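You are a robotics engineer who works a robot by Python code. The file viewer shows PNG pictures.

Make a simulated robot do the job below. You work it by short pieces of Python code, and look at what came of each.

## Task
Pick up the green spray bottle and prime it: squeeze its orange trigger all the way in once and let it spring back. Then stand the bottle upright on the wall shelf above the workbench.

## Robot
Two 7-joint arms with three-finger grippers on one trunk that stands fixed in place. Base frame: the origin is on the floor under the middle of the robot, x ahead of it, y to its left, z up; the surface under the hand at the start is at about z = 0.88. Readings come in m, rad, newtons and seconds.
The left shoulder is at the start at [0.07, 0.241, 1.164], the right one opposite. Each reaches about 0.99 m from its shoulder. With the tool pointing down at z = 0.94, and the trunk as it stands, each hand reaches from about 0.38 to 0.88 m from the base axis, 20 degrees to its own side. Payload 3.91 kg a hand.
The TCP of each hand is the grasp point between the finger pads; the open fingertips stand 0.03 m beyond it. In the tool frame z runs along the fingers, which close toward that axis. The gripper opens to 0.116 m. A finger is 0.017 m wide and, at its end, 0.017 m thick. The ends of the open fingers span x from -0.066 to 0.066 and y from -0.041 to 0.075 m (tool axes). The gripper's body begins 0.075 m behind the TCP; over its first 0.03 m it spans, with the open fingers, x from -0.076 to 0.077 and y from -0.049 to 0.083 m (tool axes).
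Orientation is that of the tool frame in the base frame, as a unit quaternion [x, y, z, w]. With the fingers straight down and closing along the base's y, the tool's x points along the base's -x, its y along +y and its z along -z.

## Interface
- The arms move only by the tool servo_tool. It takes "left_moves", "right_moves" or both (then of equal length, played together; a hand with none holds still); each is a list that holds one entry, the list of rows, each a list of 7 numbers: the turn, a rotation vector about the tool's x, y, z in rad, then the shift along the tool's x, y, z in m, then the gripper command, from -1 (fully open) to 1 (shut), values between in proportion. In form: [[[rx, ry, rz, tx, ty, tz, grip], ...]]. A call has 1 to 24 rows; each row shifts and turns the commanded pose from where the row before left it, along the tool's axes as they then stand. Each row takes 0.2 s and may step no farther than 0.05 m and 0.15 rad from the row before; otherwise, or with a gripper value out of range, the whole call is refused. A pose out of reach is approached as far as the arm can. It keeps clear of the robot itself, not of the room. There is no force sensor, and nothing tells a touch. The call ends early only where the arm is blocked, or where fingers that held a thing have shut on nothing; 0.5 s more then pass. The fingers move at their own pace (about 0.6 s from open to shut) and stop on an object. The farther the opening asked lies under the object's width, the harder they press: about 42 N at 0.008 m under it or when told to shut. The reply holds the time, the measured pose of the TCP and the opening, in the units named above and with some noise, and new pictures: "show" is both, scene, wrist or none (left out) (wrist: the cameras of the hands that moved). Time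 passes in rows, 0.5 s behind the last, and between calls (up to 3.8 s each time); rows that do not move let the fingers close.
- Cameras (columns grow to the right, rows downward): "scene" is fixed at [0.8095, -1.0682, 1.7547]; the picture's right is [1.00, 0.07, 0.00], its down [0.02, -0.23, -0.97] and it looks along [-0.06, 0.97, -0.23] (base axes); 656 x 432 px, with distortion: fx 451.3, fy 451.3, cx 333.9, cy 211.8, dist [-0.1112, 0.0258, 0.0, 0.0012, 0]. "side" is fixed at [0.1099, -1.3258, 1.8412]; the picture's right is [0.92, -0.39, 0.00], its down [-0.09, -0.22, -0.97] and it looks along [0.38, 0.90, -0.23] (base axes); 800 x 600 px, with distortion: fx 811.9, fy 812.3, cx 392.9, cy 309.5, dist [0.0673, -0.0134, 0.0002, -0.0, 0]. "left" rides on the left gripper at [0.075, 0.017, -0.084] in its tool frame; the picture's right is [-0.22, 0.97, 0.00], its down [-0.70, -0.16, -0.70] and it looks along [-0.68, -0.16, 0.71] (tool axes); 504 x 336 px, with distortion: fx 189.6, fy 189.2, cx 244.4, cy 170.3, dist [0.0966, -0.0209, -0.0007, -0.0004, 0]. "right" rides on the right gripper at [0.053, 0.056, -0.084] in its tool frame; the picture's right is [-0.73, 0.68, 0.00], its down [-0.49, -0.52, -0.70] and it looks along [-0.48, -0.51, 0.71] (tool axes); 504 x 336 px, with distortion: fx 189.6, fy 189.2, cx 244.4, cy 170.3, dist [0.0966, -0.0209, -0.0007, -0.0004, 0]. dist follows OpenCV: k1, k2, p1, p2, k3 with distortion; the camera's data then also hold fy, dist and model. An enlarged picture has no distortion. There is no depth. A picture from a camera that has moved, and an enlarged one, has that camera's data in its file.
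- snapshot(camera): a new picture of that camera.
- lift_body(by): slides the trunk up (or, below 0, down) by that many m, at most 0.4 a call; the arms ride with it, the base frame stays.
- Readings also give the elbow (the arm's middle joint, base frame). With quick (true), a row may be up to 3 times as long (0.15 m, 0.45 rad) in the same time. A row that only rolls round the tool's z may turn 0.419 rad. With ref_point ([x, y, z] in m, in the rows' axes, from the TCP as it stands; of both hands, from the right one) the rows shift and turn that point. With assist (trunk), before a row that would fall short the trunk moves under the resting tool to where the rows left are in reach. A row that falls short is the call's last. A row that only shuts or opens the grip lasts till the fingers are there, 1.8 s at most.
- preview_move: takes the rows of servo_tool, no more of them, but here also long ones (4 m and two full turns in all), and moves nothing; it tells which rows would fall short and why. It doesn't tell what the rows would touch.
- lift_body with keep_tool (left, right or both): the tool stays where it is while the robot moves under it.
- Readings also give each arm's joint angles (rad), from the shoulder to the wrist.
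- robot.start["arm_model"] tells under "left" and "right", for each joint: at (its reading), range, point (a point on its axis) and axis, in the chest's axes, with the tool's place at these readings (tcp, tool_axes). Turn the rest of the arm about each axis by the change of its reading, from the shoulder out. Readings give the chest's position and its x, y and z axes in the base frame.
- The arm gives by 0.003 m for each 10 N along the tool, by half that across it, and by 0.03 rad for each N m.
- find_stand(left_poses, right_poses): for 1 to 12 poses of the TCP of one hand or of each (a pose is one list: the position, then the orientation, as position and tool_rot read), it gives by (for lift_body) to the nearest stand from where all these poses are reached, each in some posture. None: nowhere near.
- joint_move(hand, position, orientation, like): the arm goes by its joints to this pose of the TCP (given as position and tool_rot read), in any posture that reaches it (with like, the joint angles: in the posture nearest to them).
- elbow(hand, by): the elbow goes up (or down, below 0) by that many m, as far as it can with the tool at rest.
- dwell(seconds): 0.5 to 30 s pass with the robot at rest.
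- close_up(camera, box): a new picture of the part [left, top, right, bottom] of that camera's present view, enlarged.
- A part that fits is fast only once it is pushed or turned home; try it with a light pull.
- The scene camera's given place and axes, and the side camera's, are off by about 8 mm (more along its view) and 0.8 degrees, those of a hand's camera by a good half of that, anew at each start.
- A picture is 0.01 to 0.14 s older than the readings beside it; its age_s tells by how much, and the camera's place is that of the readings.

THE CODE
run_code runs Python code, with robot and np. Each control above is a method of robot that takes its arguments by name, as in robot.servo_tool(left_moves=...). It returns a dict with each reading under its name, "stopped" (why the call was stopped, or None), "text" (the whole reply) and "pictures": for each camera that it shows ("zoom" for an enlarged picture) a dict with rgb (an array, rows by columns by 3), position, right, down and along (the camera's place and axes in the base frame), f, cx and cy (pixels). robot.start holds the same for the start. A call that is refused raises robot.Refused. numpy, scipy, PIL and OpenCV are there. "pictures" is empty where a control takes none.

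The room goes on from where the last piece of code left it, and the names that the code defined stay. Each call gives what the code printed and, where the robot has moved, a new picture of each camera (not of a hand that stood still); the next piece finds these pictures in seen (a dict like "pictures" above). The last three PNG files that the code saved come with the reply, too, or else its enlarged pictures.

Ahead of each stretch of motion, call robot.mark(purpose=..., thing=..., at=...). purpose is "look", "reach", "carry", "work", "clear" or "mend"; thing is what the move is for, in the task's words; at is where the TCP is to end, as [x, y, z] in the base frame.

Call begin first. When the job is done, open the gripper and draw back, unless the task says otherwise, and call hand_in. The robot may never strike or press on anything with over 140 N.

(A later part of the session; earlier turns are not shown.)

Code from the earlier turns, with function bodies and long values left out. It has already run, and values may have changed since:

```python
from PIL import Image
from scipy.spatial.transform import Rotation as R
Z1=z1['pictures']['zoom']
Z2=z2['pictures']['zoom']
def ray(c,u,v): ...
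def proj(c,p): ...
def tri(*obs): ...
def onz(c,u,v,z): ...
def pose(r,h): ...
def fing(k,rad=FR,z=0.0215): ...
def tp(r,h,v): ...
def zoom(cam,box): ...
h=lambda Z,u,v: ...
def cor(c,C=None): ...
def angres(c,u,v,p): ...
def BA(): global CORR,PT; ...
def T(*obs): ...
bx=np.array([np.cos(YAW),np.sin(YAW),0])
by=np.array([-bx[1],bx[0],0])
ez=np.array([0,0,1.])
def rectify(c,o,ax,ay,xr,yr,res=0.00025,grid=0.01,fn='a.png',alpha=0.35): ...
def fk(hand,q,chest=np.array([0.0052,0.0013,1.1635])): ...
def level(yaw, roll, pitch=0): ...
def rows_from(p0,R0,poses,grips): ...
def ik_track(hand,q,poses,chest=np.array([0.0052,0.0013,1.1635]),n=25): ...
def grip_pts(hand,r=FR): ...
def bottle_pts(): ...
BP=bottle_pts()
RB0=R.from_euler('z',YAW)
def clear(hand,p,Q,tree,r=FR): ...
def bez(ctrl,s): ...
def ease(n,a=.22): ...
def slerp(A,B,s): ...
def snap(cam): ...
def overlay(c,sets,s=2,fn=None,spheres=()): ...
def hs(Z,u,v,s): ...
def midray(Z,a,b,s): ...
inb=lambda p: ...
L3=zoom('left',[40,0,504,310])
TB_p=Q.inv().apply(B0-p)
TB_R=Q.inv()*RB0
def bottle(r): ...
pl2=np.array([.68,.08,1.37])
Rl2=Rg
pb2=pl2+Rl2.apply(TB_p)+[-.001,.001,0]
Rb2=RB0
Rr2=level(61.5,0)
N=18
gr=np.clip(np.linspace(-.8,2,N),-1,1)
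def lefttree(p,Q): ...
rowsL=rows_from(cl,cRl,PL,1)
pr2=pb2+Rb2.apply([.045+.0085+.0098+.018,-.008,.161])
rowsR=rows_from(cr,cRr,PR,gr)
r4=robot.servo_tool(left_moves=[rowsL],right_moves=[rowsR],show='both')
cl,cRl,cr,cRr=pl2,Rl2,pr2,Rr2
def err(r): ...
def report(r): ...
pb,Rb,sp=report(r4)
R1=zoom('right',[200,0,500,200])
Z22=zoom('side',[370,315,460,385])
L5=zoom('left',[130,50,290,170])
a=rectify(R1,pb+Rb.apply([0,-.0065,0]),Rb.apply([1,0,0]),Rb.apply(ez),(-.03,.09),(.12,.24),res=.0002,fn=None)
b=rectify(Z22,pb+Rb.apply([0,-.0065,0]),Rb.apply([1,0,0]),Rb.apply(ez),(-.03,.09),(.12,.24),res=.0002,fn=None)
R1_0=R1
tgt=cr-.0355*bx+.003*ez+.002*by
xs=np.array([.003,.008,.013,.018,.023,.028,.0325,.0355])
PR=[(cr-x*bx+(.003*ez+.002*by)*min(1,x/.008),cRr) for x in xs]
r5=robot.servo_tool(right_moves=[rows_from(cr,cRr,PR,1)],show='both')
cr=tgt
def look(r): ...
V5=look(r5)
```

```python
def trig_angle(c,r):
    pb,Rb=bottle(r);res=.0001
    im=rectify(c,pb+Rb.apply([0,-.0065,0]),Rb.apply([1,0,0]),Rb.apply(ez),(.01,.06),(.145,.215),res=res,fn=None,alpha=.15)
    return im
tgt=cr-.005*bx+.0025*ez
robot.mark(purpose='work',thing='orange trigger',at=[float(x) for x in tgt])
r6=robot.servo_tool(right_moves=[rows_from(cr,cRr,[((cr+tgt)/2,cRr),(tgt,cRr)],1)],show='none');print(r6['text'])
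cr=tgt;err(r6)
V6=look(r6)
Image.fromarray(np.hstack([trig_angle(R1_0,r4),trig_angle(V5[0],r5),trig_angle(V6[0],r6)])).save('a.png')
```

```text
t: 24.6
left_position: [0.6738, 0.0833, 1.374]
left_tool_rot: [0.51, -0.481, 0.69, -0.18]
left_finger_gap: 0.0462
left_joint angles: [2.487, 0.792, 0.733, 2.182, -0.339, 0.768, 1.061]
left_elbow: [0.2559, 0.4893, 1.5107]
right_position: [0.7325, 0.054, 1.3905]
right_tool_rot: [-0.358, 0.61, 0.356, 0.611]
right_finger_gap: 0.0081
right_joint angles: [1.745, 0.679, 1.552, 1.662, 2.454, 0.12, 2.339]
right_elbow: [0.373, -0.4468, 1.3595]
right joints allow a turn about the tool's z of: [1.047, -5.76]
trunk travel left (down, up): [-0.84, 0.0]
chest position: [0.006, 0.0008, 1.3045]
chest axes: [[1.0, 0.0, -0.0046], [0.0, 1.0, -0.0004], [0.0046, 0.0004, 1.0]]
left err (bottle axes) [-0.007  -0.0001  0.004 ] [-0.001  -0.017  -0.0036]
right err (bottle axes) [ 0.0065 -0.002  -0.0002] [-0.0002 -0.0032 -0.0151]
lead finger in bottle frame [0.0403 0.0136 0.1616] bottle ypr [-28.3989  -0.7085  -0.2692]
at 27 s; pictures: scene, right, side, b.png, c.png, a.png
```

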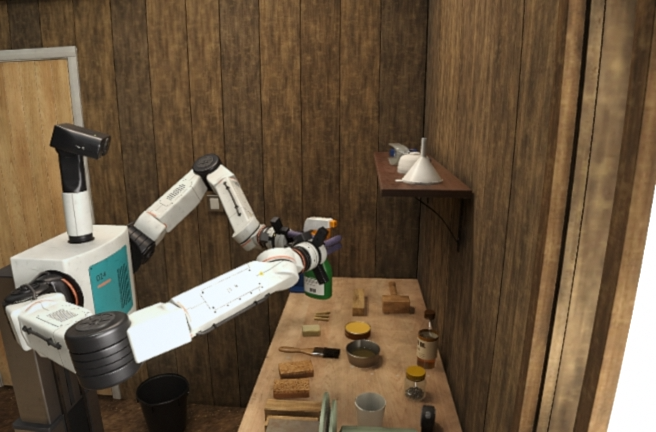

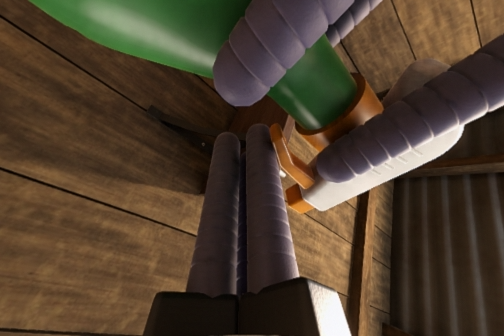

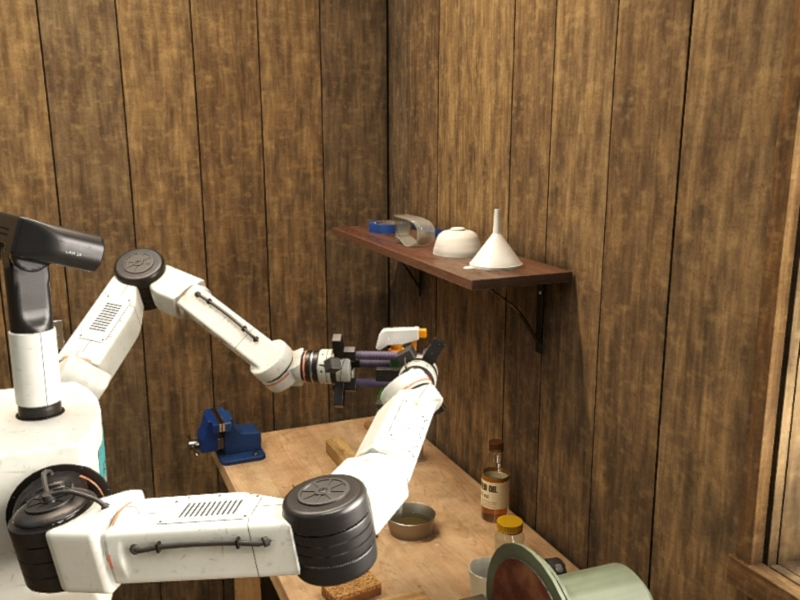

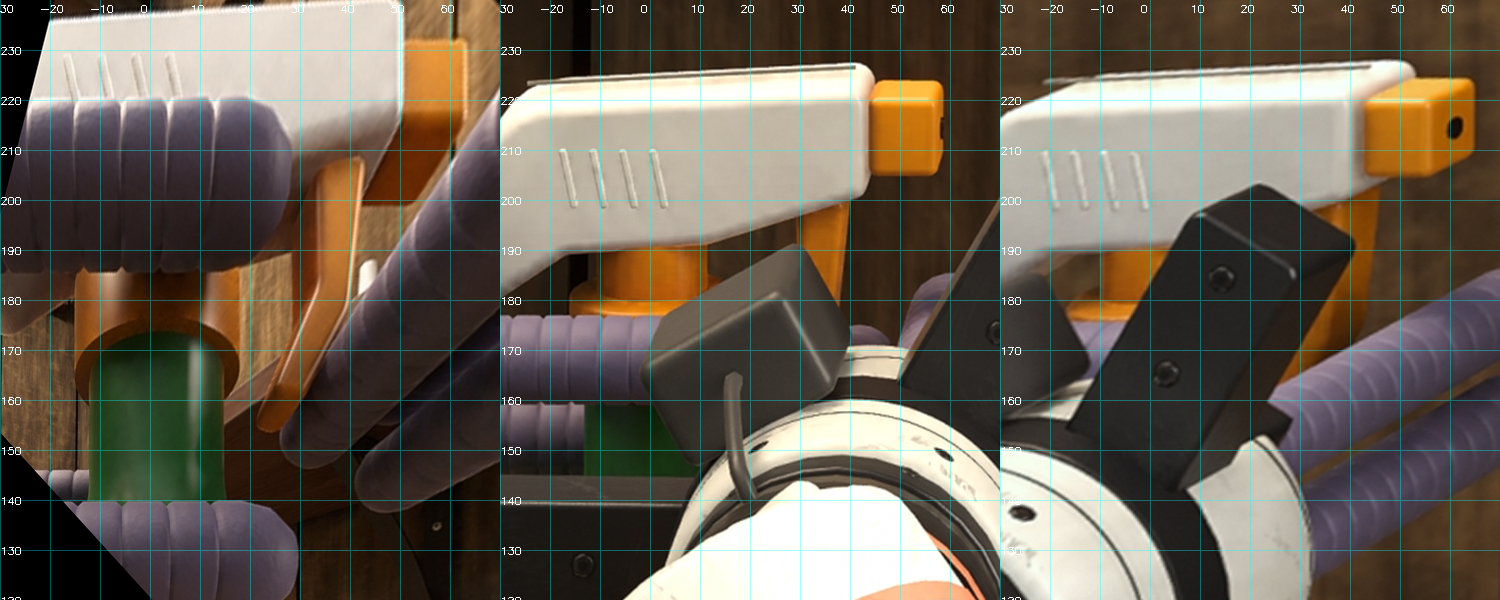

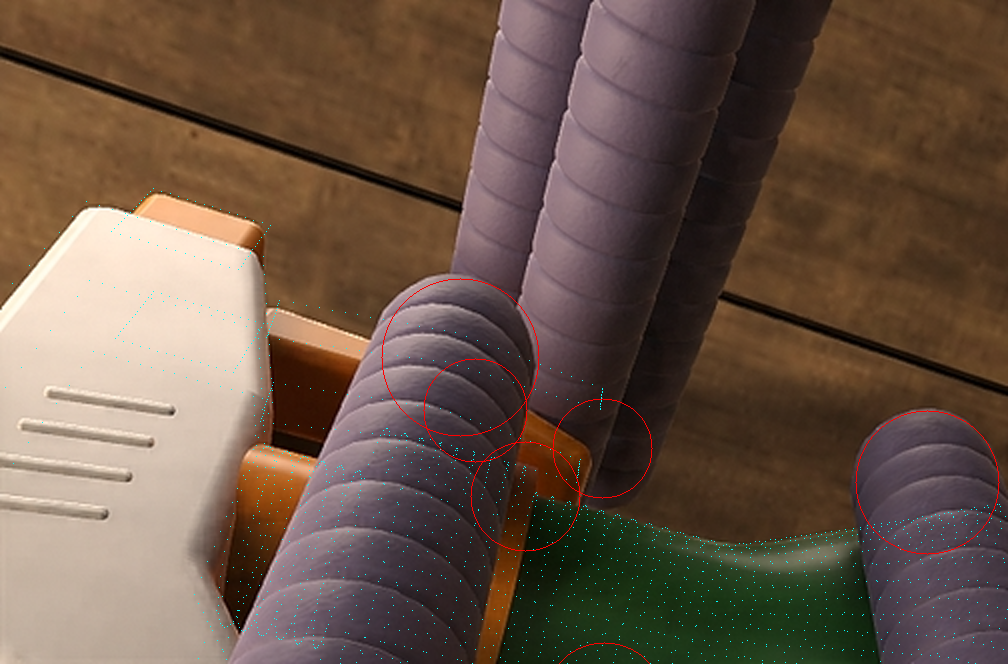

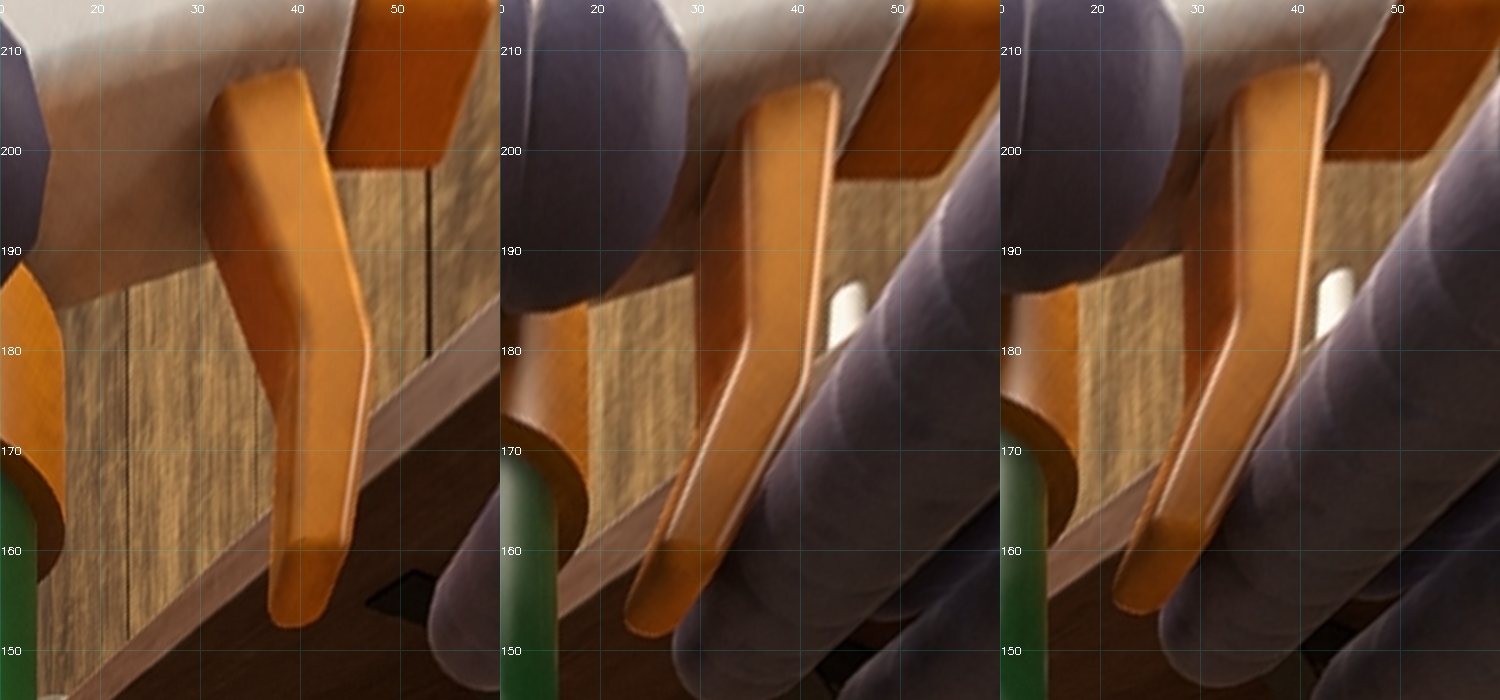

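```python
tgt=cr+.05*bx-.13*by
ctrl=[cr+.024*bx,cr+.055*bx,cr+.05*bx-.04*by,tgt]
PR=[(cr+x*bx,cRr) for x in(.005,.014,.024)]+[(bez(ctrl,s),cRr) for s in(.14,.3,.47,.63,.78,.9,.97,1)]
robot.mark(purpose='clear',thing='orange trigger',at=[float(x) for x in tgt])
r7=robot.servo_tool(right_moves=[rows_from(cr,cRr,PR,1)],show='none');print(r7['text'])
cr=tgt;err(r7)
pb,Rb=bottle(r7);print(pb,Rb.as_euler('ZYX',degrees=True))
Zs=zoom('side',[330,315,490,445]);overlay(Zs,[(pb+Rb.apply(BP),(0,255,255))],1.5,'a.png')
L6=zoom('left',[130,50,290,170]);Image.fromarray(np.hstack([L5['rgb'],L6['rgb']])).save('b.png')
L7=zoom('left',[40,0,504,310]);Image.fromarray(np.hstack([L3['rgb'],L7['rgb'],(L3['rgb']//2+L7['rgb']//2)])).save('c.png')
```

```text
t: 30.4
left_position: [0.6778, 0.081, 1.3738]
left_tool_rot: [0.514, -0.486, 0.684, -0.179]
left_finger_gap: 0.0462
left_joint angles: [2.487, 0.778, 0.73, 2.168, -0.316, 0.75, 1.065]
left_elbow: [0.2592, 0.4874, 1.514]
right_position: [0.7068, -0.0792, 1.3912]
right_tool_rot: [-0.362, 0.606, 0.36, 0.609]
right_finger_gap: 0.0081
right_joint angles: [1.576, 0.97, 1.777, 1.77, 2.454, 0.386, 2.131]
right_elbow: [0.3055, -0.5279, 1.3145]
right joints allow a turn about the tool's z of: [1.047, -5.411]
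trunk travel left (down, up): [-0.84, 0.0]
chest position: [0.0059, 0.0, 1.3045]
chest axes: [[1.0, -0.0001, -0.0045], [0.0001, 1.0, 0.0002], [0.0045, -0.0002, 1.0]]
left err (bottle axes) [-0.0024 -0.0002  0.0038] [ 0.0011  0.0005 -0.004 ]
right err (bottle axes) [-0.0025 -0.0013  0.0005] [ 0.0022 -0.0046 -0.001 ]
[0.6935 0.0837 1.228 ] [-28.4264   0.2956  -0.1472]
at 32 s; pictures: scene, right, left, side, a.png, b.png, c.png
```

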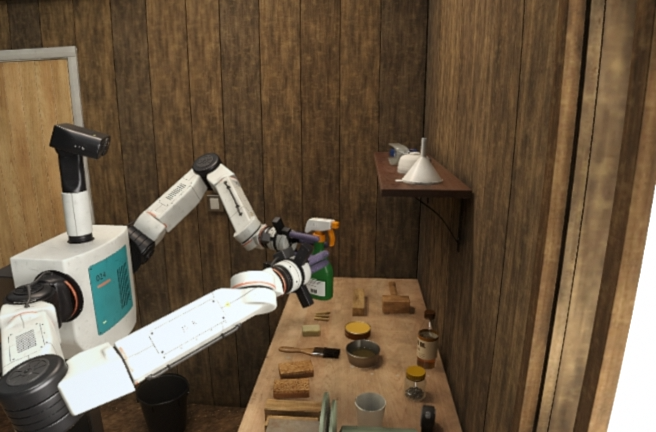

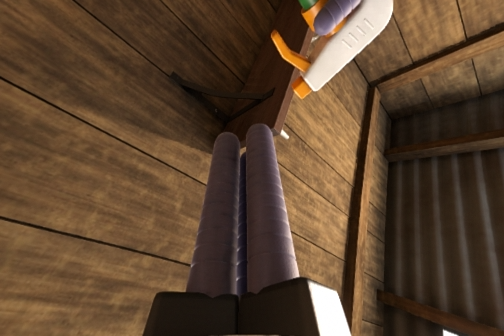

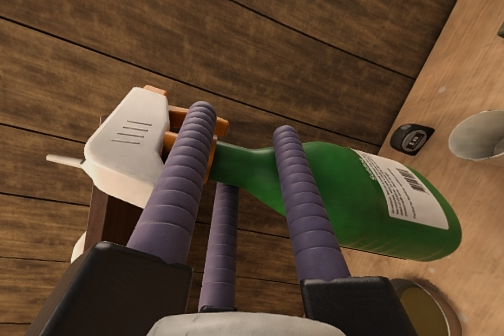

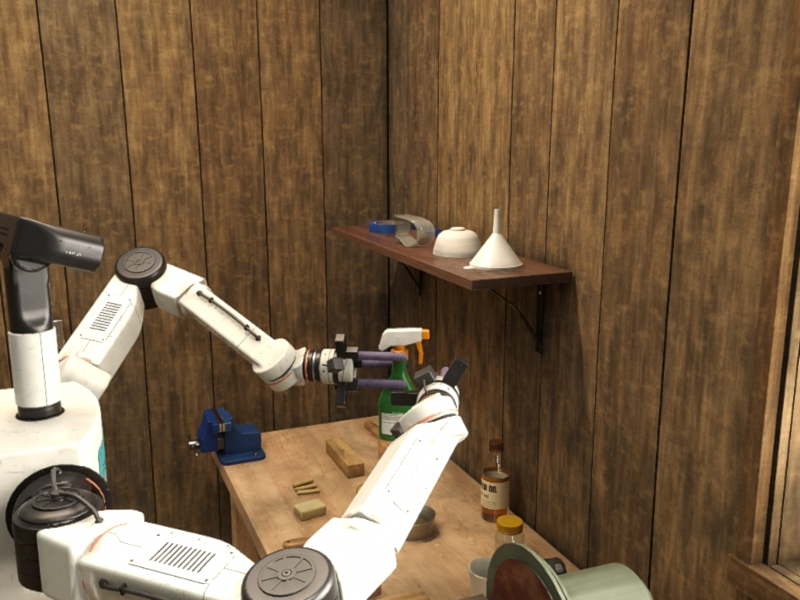

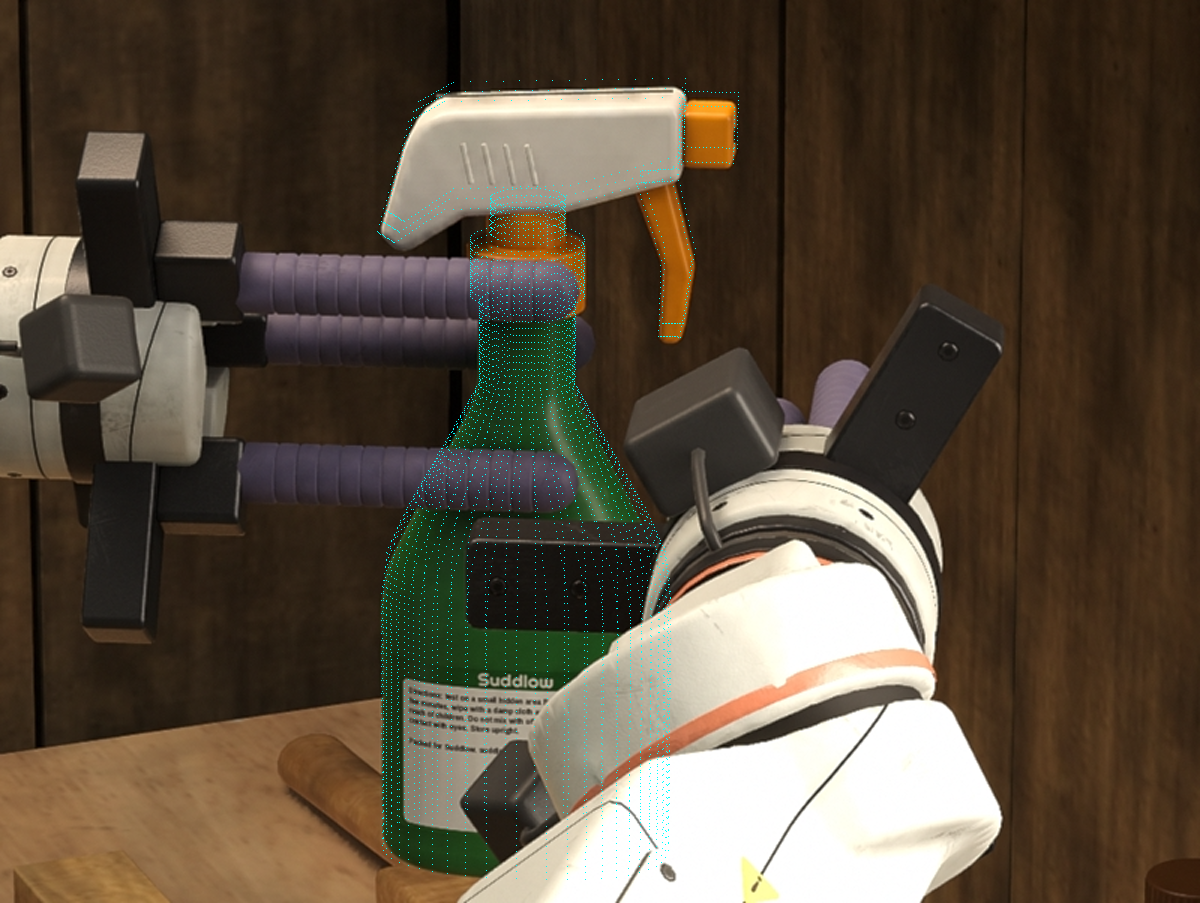

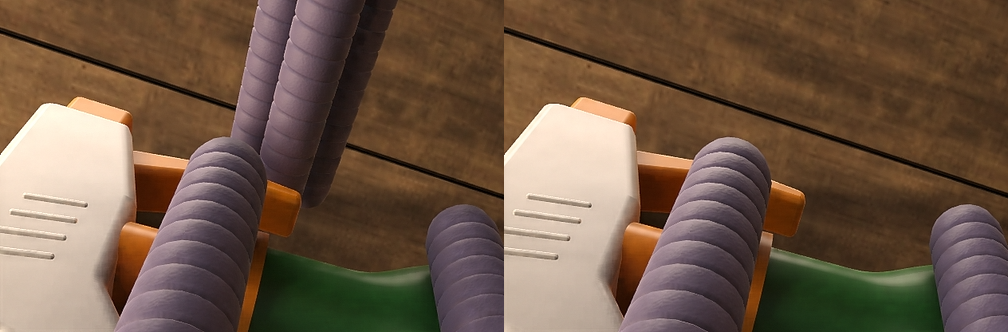

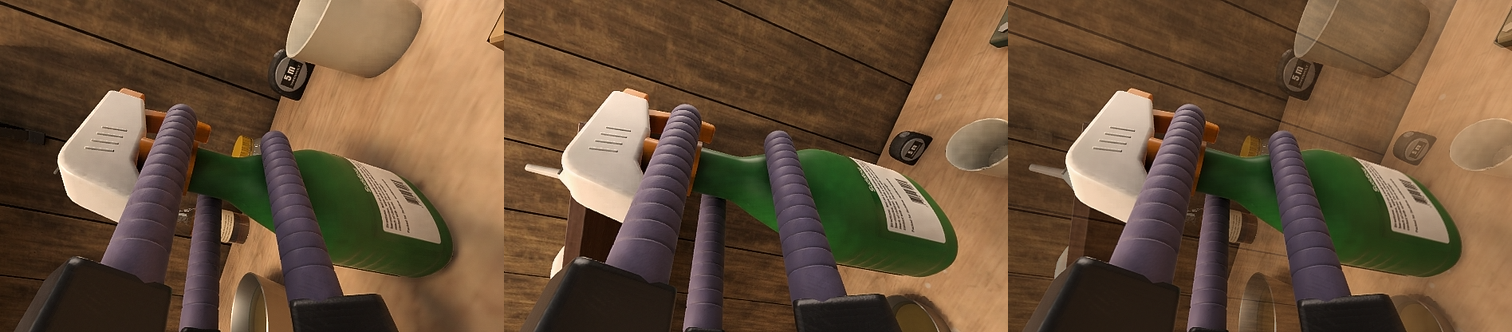

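```python
YS=3.
Rs=level(YS,-122)
def tcp_for(pbase,Q=Rs): return np.array(pbase)-Q.apply(TB_p)
ph=tcp_for([.825,.308,1.560]);pf=tcp_for([.925,.313,1.528])
ctrl=[cl,cl+[.02,.10,.16],ph+[-.10,-.02,.0],ph]
PL=[(bez(ctrl,s),slerp(cRl,Rs,s)) for s in ease(18,.3)]
def boxdist(W,lo=np.array([.86,.10,1.508]),hi=np.array([1.1,1.0,1.528])): return np.linalg.norm(np.maximum(0,np.maximum(lo-W,W-hi)),axis=1).min()
print(np.array([boxdist(p+Q.apply(TB_p+TB_R.apply(BP))) for p,Q in PL]))
rowsL=rows_from(cl,cRl,PL,1);A=np.array(rowsL);print(np.linalg.norm(A[:,3:6],axis=1))
print(ph,pf,robot.preview_move(left_moves=[rows_from(cl,cRl,PL+[(pf+.015*ez,Rs),(pf,Rs),(pf-[.14,0,0],Rs)],1)])['text'])
```

```text
[0.1274 0.1197 0.109  0.1004 0.0959 0.0946 0.0998 0.0963 0.0877 0.0786 0.0678 0.055  0.0427 0.0353 0.032  0.0315 0.0317 0.0318]
[0.0042 0.0125 0.0209 0.0293 0.0374 0.044  0.0425 0.0406 0.0381 0.0352 0.032  0.0287 0.0256 0.0196 0.0148 0.0107 0.0066 0.0022]
[0.813  0.2976 1.7058] [0.913  0.3026 1.6738] every row is in reach
at 35 s; pictures: scene, side
```

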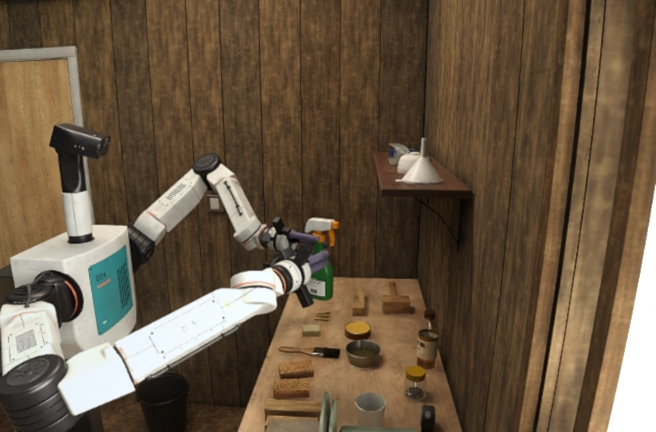

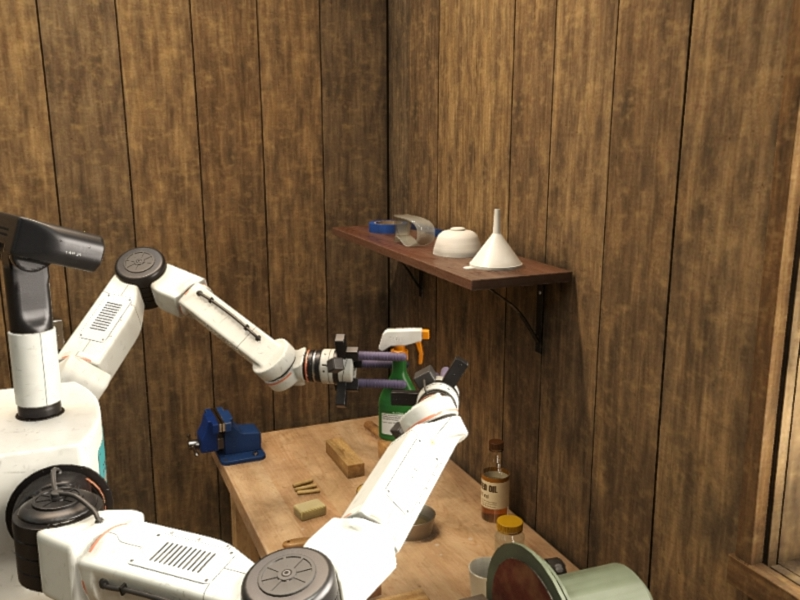

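```python
robot.mark(purpose='carry',thing='green spray bottle',at=[float(x) for x in pf])
r8=robot.servo_tool(left_moves=[rowsL],right_moves=[[[0]*6+[-1]]*len(rowsL)],show='both');print(r8['text'])
cl,cRl=ph,Rs
p,Q=pose(r8,'left');print(p-cl)
pb,Rb=bottle(r8);print(pb,Rb.as_euler('ZYX',degrees=True))
def circ(c,r,z): t=np.linspace(0,2*np.pi,40);return np.c_[c[0]+r*np.cos(t),c[1]+r*np.sin(t),0*t+z]
edge=np.array([[.86,y,1.528] for y in np.arange(.1,.7,.01)])
foot=np.array([.925,.313,1.528])+R.from_euler('z',YS,degrees=True).apply(BP[:48])
sets=[(edge,(255,0,0)),(circ((.981,.222),.058,1.528),(0,255,0)),(circ((.978,.403),.056,1.528),(0,255,0)),(foot,(255,255,0)),(np.array([PT['funtip'],PT['funtab'],PT['bowl']]),(255,0,255))]
L8=snap('left');overlay(L8,sets,2.5,'a.png')
Zs=zoom('side',[330,130,560,300]);overlay(Zs,sets+[(pb+Rb.apply(BP),(0,255,255))],1.5,'b.png')
Zc=zoom('scene',[320,85,460,205]);overlay(Zc,sets+[(pb+Rb.apply(BP),(0,255,255))],2,'c.png');
```

```text
t: 39.2
left_position: [0.8112, 0.2977, 1.7098]
left_tool_rot: [0.626, -0.327, 0.612, -0.356]
left_finger_gap: 0.0462
left_joint angles: [2.745, 0.51, 0.653, 1.253, 1.232, 0.538, -0.073]
left_elbow: [0.2242, 0.4051, 1.5995]
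right_position: [0.7063, -0.0777, 1.3933]
right_tool_rot: [-0.362, 0.608, 0.363, 0.607]
right_finger_gap: 0.1155
right_joint angles: [1.588, 0.97, 1.772, 1.77, 2.452, 0.387, 2.143]
right_elbow: [0.3025, -0.5252, 1.313]
left joints allow a turn about the tool's z of: [2.967, -4.014]
right joints allow a turn about the tool's z of: [1.047, -5.411]
trunk travel left (down, up): [-0.84, 0.0]
chest position: [0.0065, -0.0001, 1.303]
chest axes: [[1.0, 0.0, -0.0046], [0.0, 1.0, -0.0001], [0.0046, 0.0001, 1.0]]
[-0.0018  0.0001  0.004 ]
[0.8237 0.3074 1.564 ] [ 2.9087  0.127  -0.4419]
at 39 s; pictures: scene, right, left, side, a.png, b.png, c.png
```

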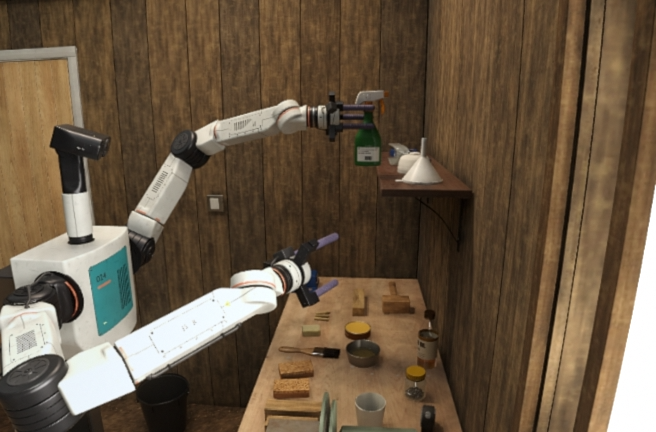

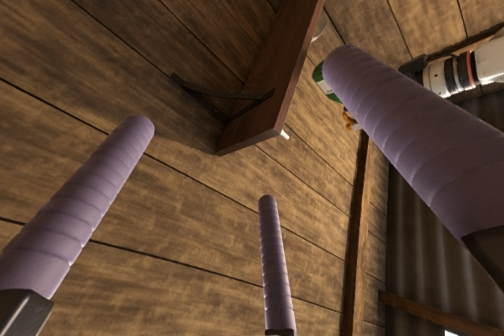

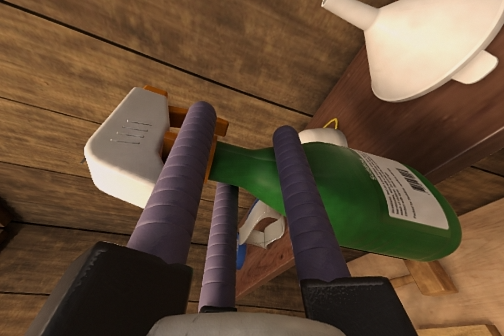

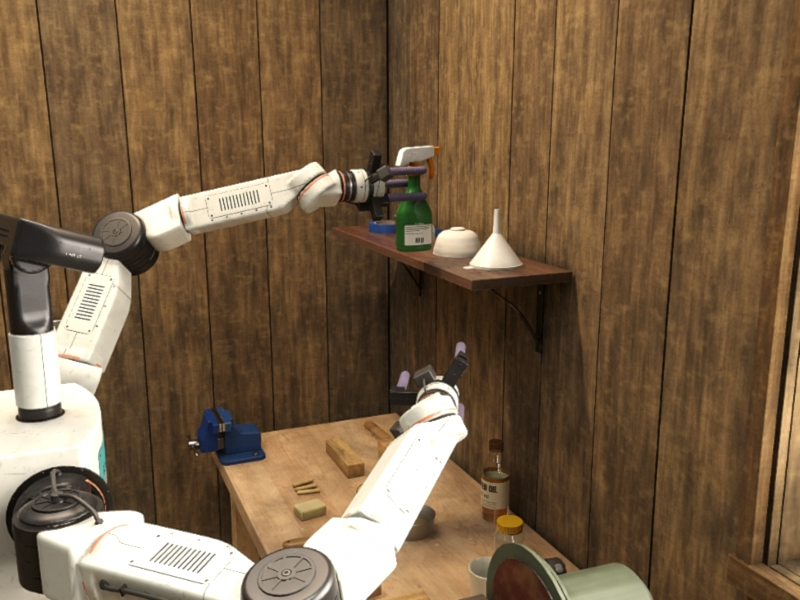

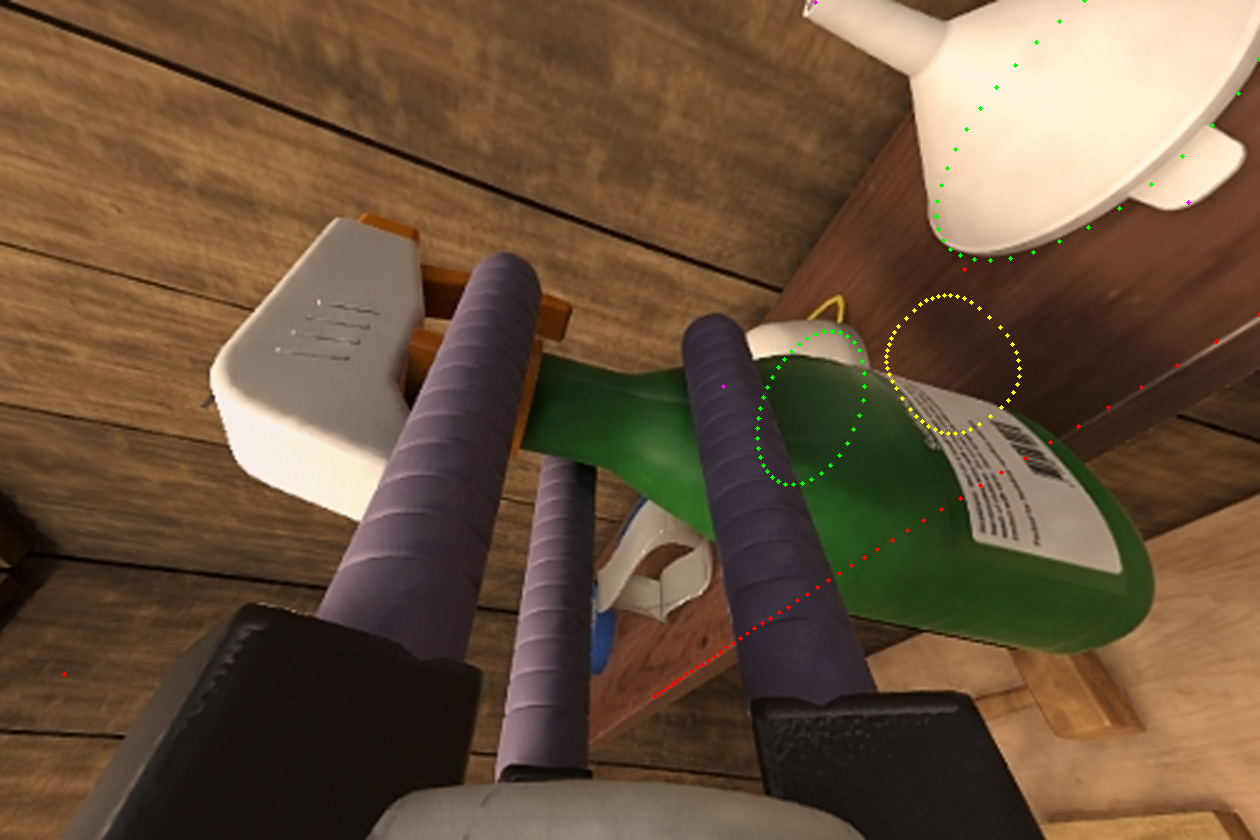

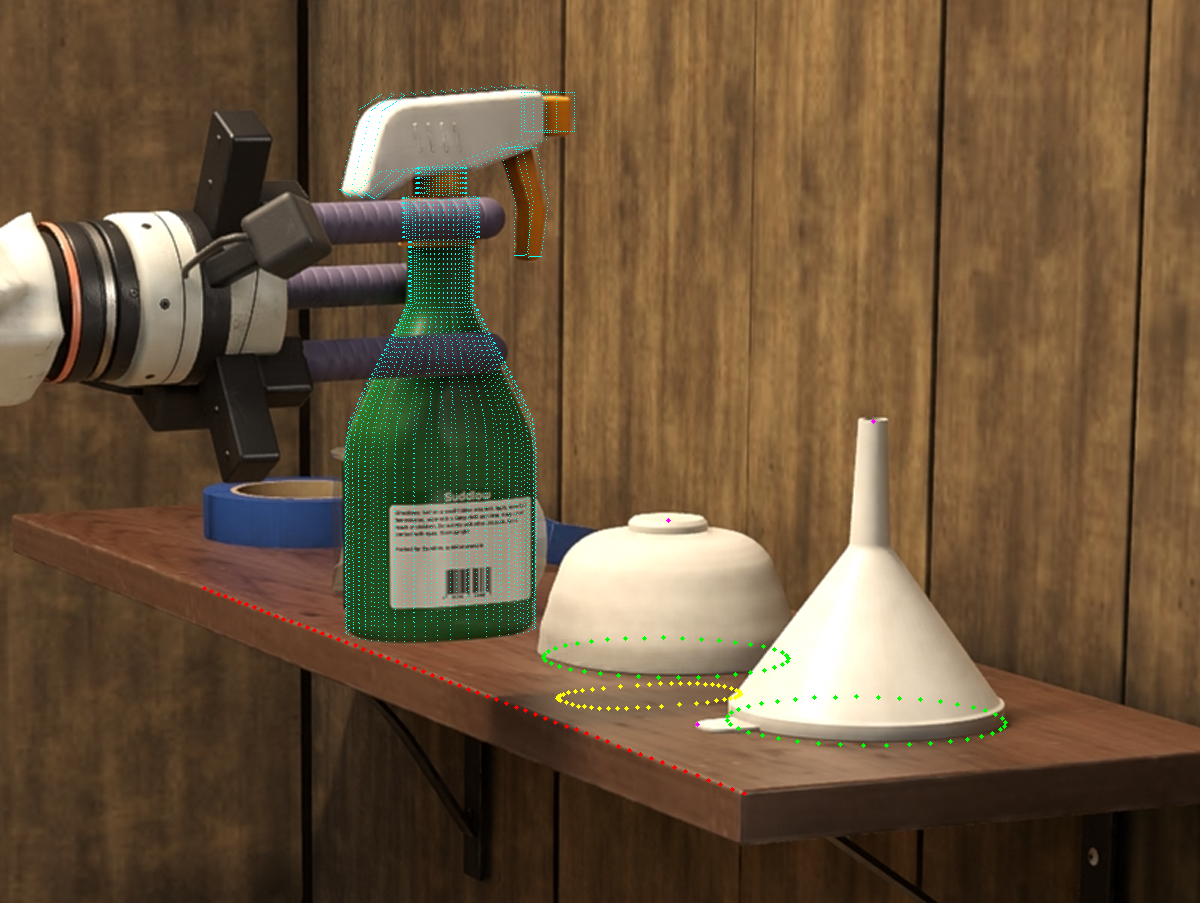

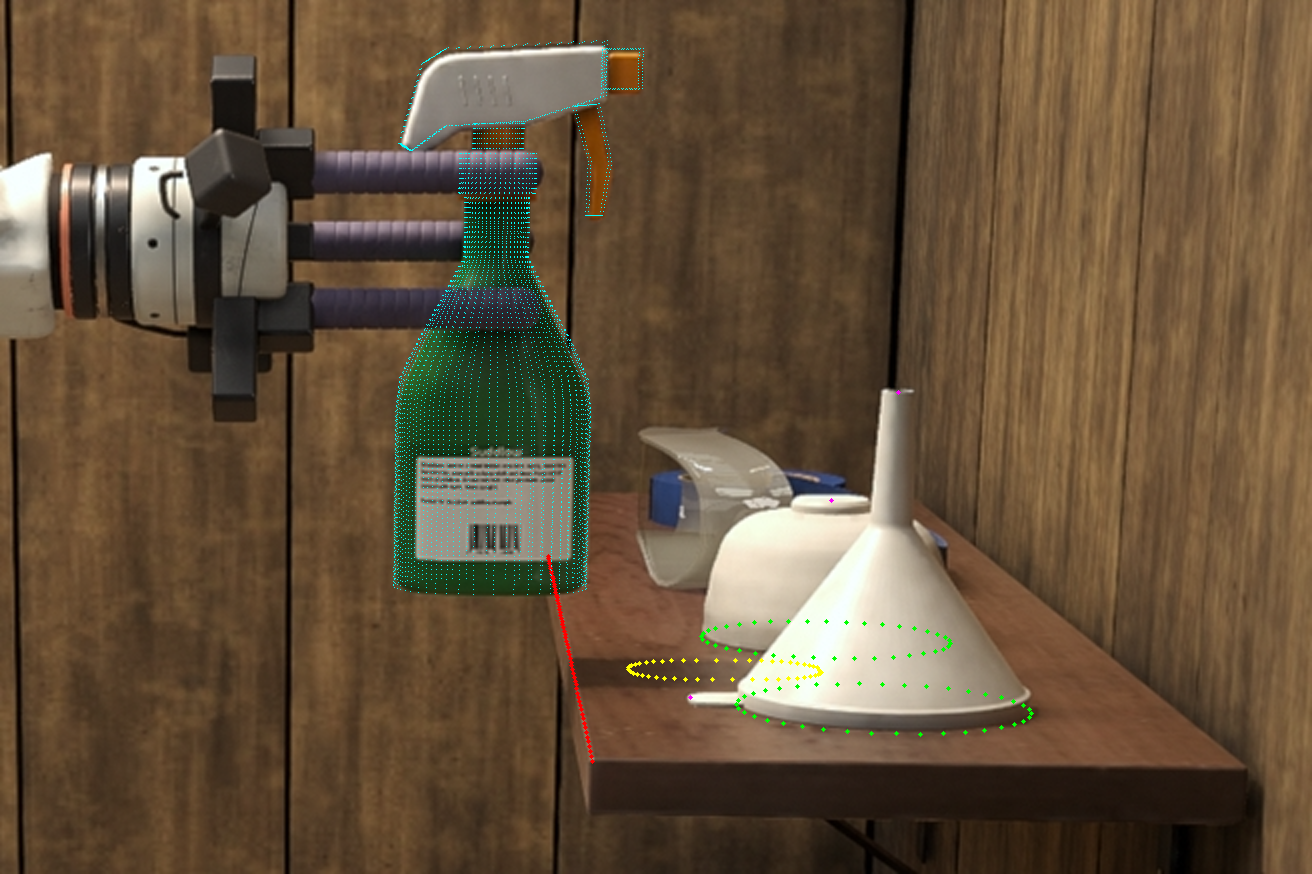

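```python
pf=tcp_for([.925,.3125,1.5235])
pa=pf+.010*ez
ctrl=[cl,cl+[.06,.003,0],pa+[0,0,.018],pa]
PL=[(bez(ctrl,s),Rs) for s in(.04,.13,.25,.39,.54,.69,.85,1)]+[(pf+z*ez,Rs) for z in(.005,.002,0)]
r9=robot.servo_tool(left_moves=[rows_from(cl,cRl,PL,1)],show='none');print(r9['text'])
cl=pf
p,Q=pose(r9,'left');print(p-cl)
pb,Rb=bottle(r9);print(pb,Rb.as_euler('ZYX',degrees=True))
L9=zoom('left',[300,110,504,290]);overlay(L9,[],2.5,'a.png')
Zs=zoom('side',[405,215,520,290]);overlay(Zs,[(foot,(255,255,0))],1.5,'b.png')
Zc=zoom('scene',[330,90,470,205]);overlay(Zc,[],2,'c.png');
```

```text
t: 41.8
left_position: [0.9108, 0.3006, 1.6766]
left_tool_rot: [0.624, -0.326, 0.612, -0.361]
left_finger_gap: 0.0462
left_joint angles: [2.449, 0.387, 0.742, 0.873, 1.382, 0.438, -0.248]
left_elbow: [0.3165, 0.3625, 1.5594]
right_position: [0.7076, -0.0788, 1.3926]
right_tool_rot: [-0.361, 0.608, 0.362, 0.608]
right_finger_gap: 0.1155
right_joint angles: [1.587, 0.97, 1.772, 1.77, 2.452, 0.387, 2.142]
right_elbow: [0.3025, -0.5252, 1.313]
left joints allow a turn about the tool's z of: [2.618, -3.491]
trunk travel left (down, up): [-0.84, 0.0]
chest position: [0.0056, 0.0007, 1.3037]
chest axes: [[1.0, -0.0001, -0.0046], [0.0001, 1.0, 0.0007], [0.0046, -0.0007, 1.0]]
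[-0.0022 -0.0015  0.0073]
[0.9242 0.3114 1.5309] [ 3.2557 -0.2607 -0.0923]
at 42 s; pictures: scene, right, left, side, a.png, b.png, c.png
```

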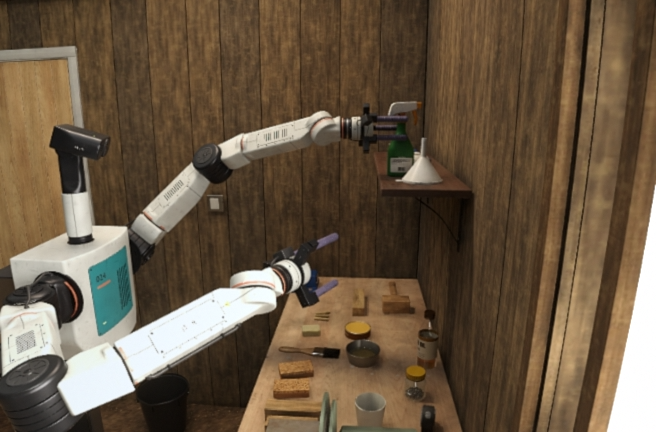

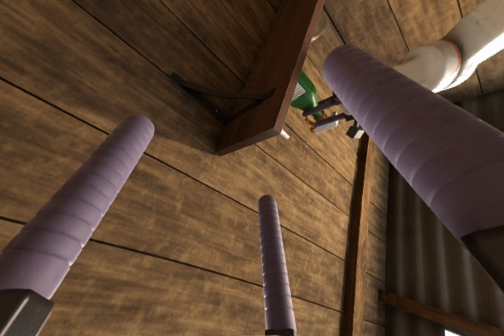

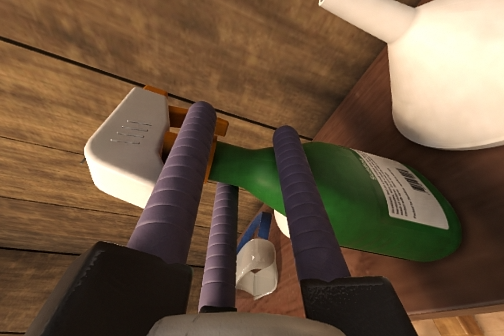

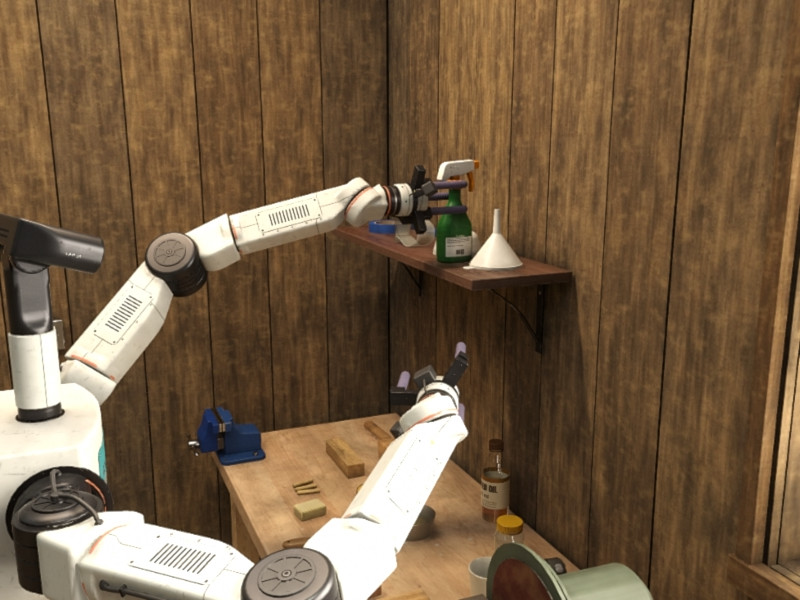

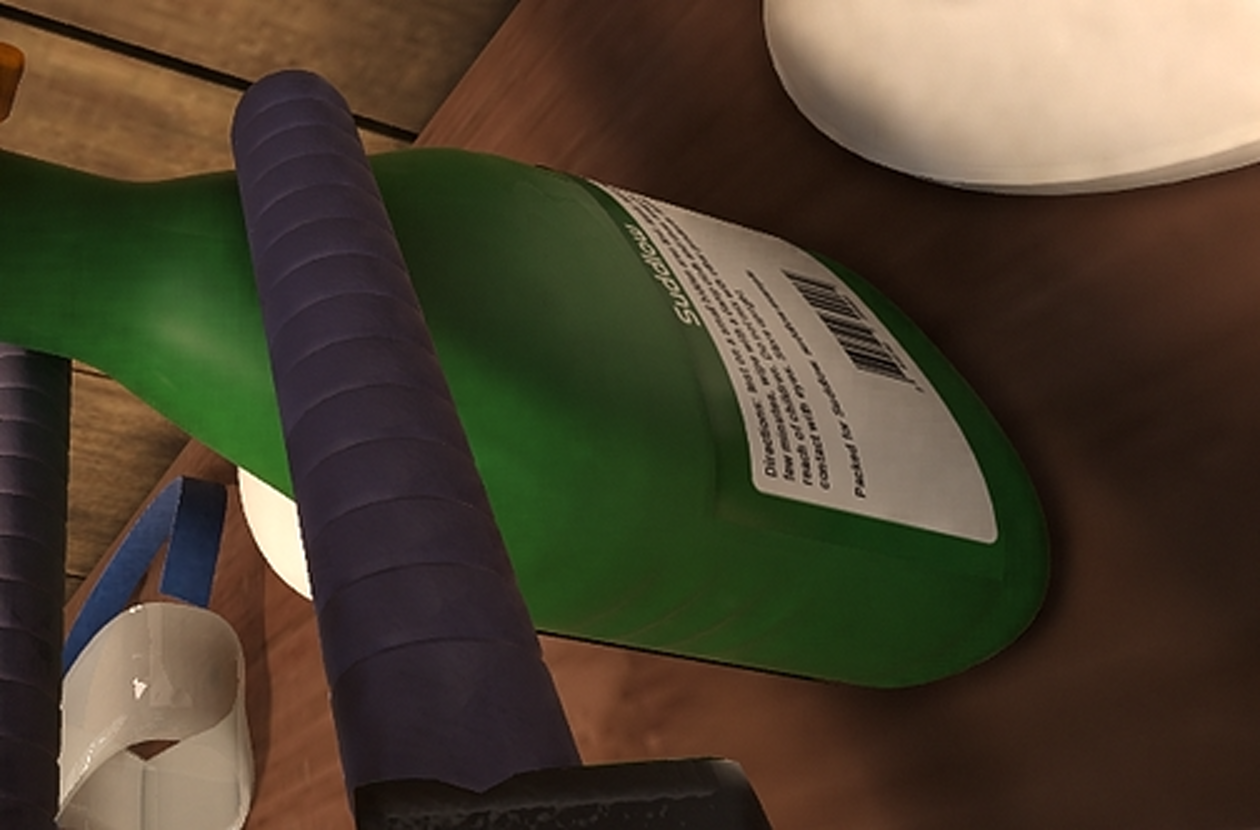

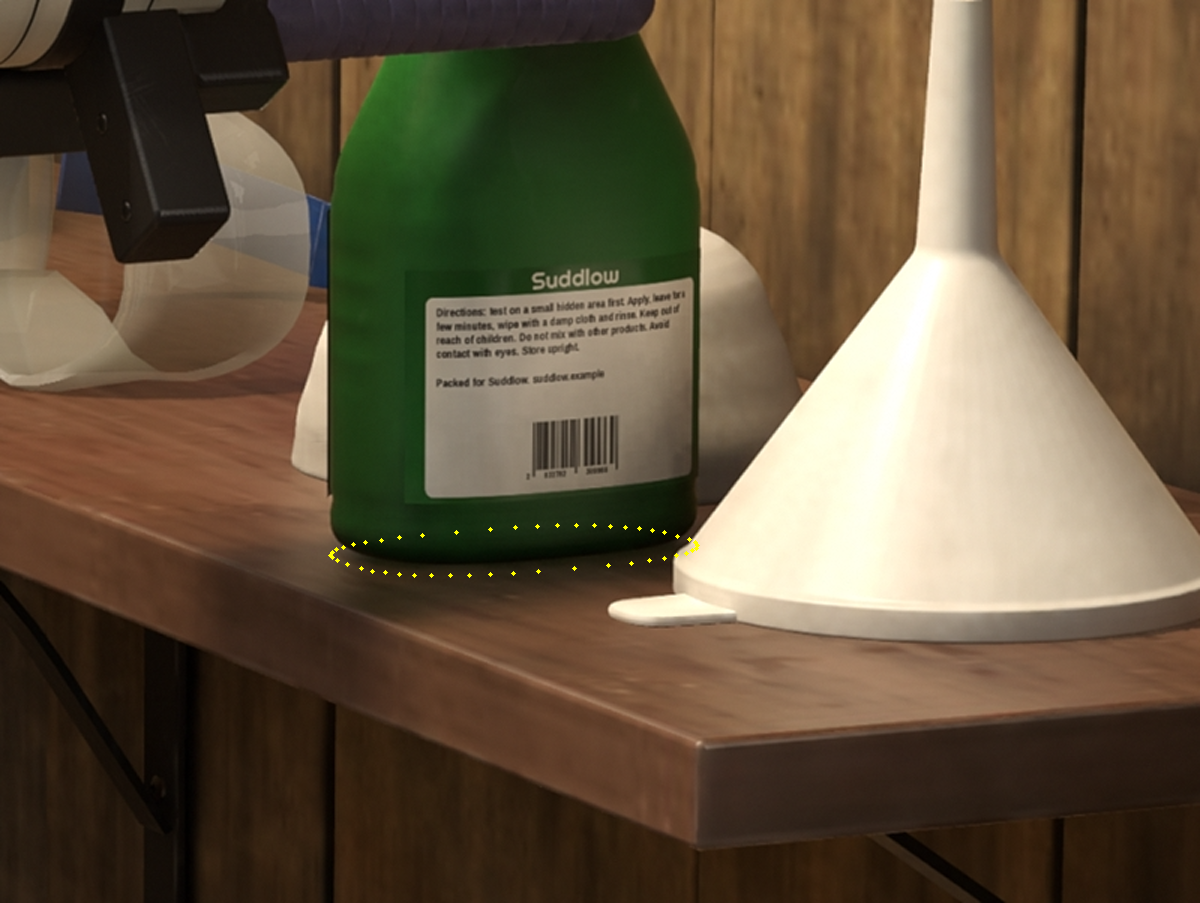

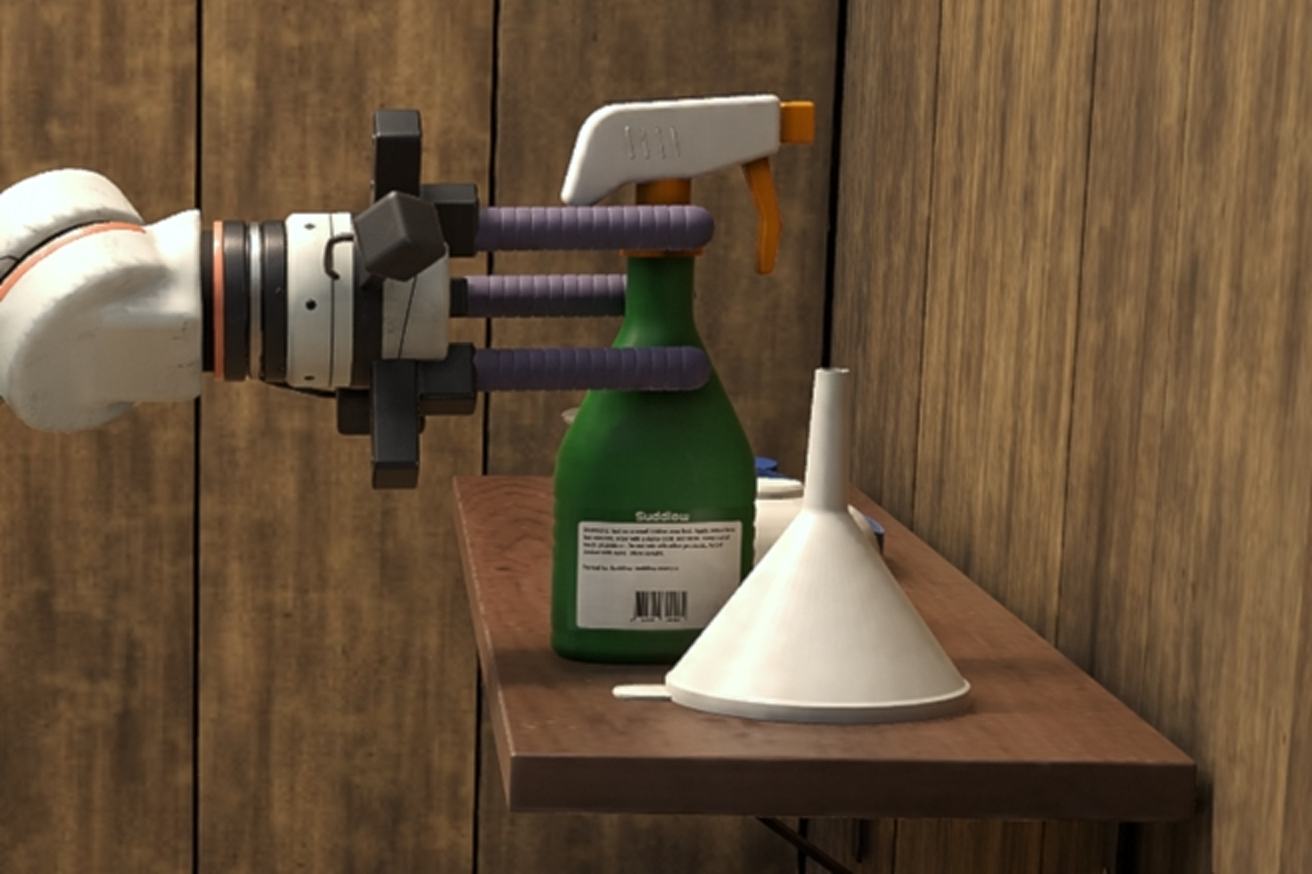

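```python
# label's lower-left corner, on the bench and now
a=T((Z1,327,502),(Z2,263,332));print('bench label corner',a)
b=T(hs(Zs,426,497,1.5),h(Zc,577,627));print('now',b)
a2=T((Z1,371,484),(Z2,285,333));b2=T(hs(Zs,533,422,1.5),h(Zc,636,591));print(a2,b2)
print('rise',b[0][2]-a[0][2],b2[0][2]-a2[0][2],'shelf-bench',1.5278-.8807)
print('shelf corner',T(hs(Zs,698,742,1.5),h(Zc,511,754)))
Zt=zoom('side',[425,150,495,200]);overlay(Zt,[(pb+Rb.apply(BP),(0,255,255))],1,'a.png');
```

```text
bench label corner (array([0.706 , 0.1225, 0.8983]), [0.0016, 0.0016])
now (array([0.8931, 0.2913, 1.545 ]), [0.0001, 0.0001])
(array([0.7223, 0.1048, 0.9125]), [0.0001, 0.0001]) (array([0.916 , 0.2867, 1.5604]), [0.0, 0.0])
rise 0.6466999999999999 0.6479 shelf-bench 0.6471
shelf corner (array([0.8593, 0.1013, 1.5286]), [0.0, 0.0])
at 42 s; pictures: a.png
```

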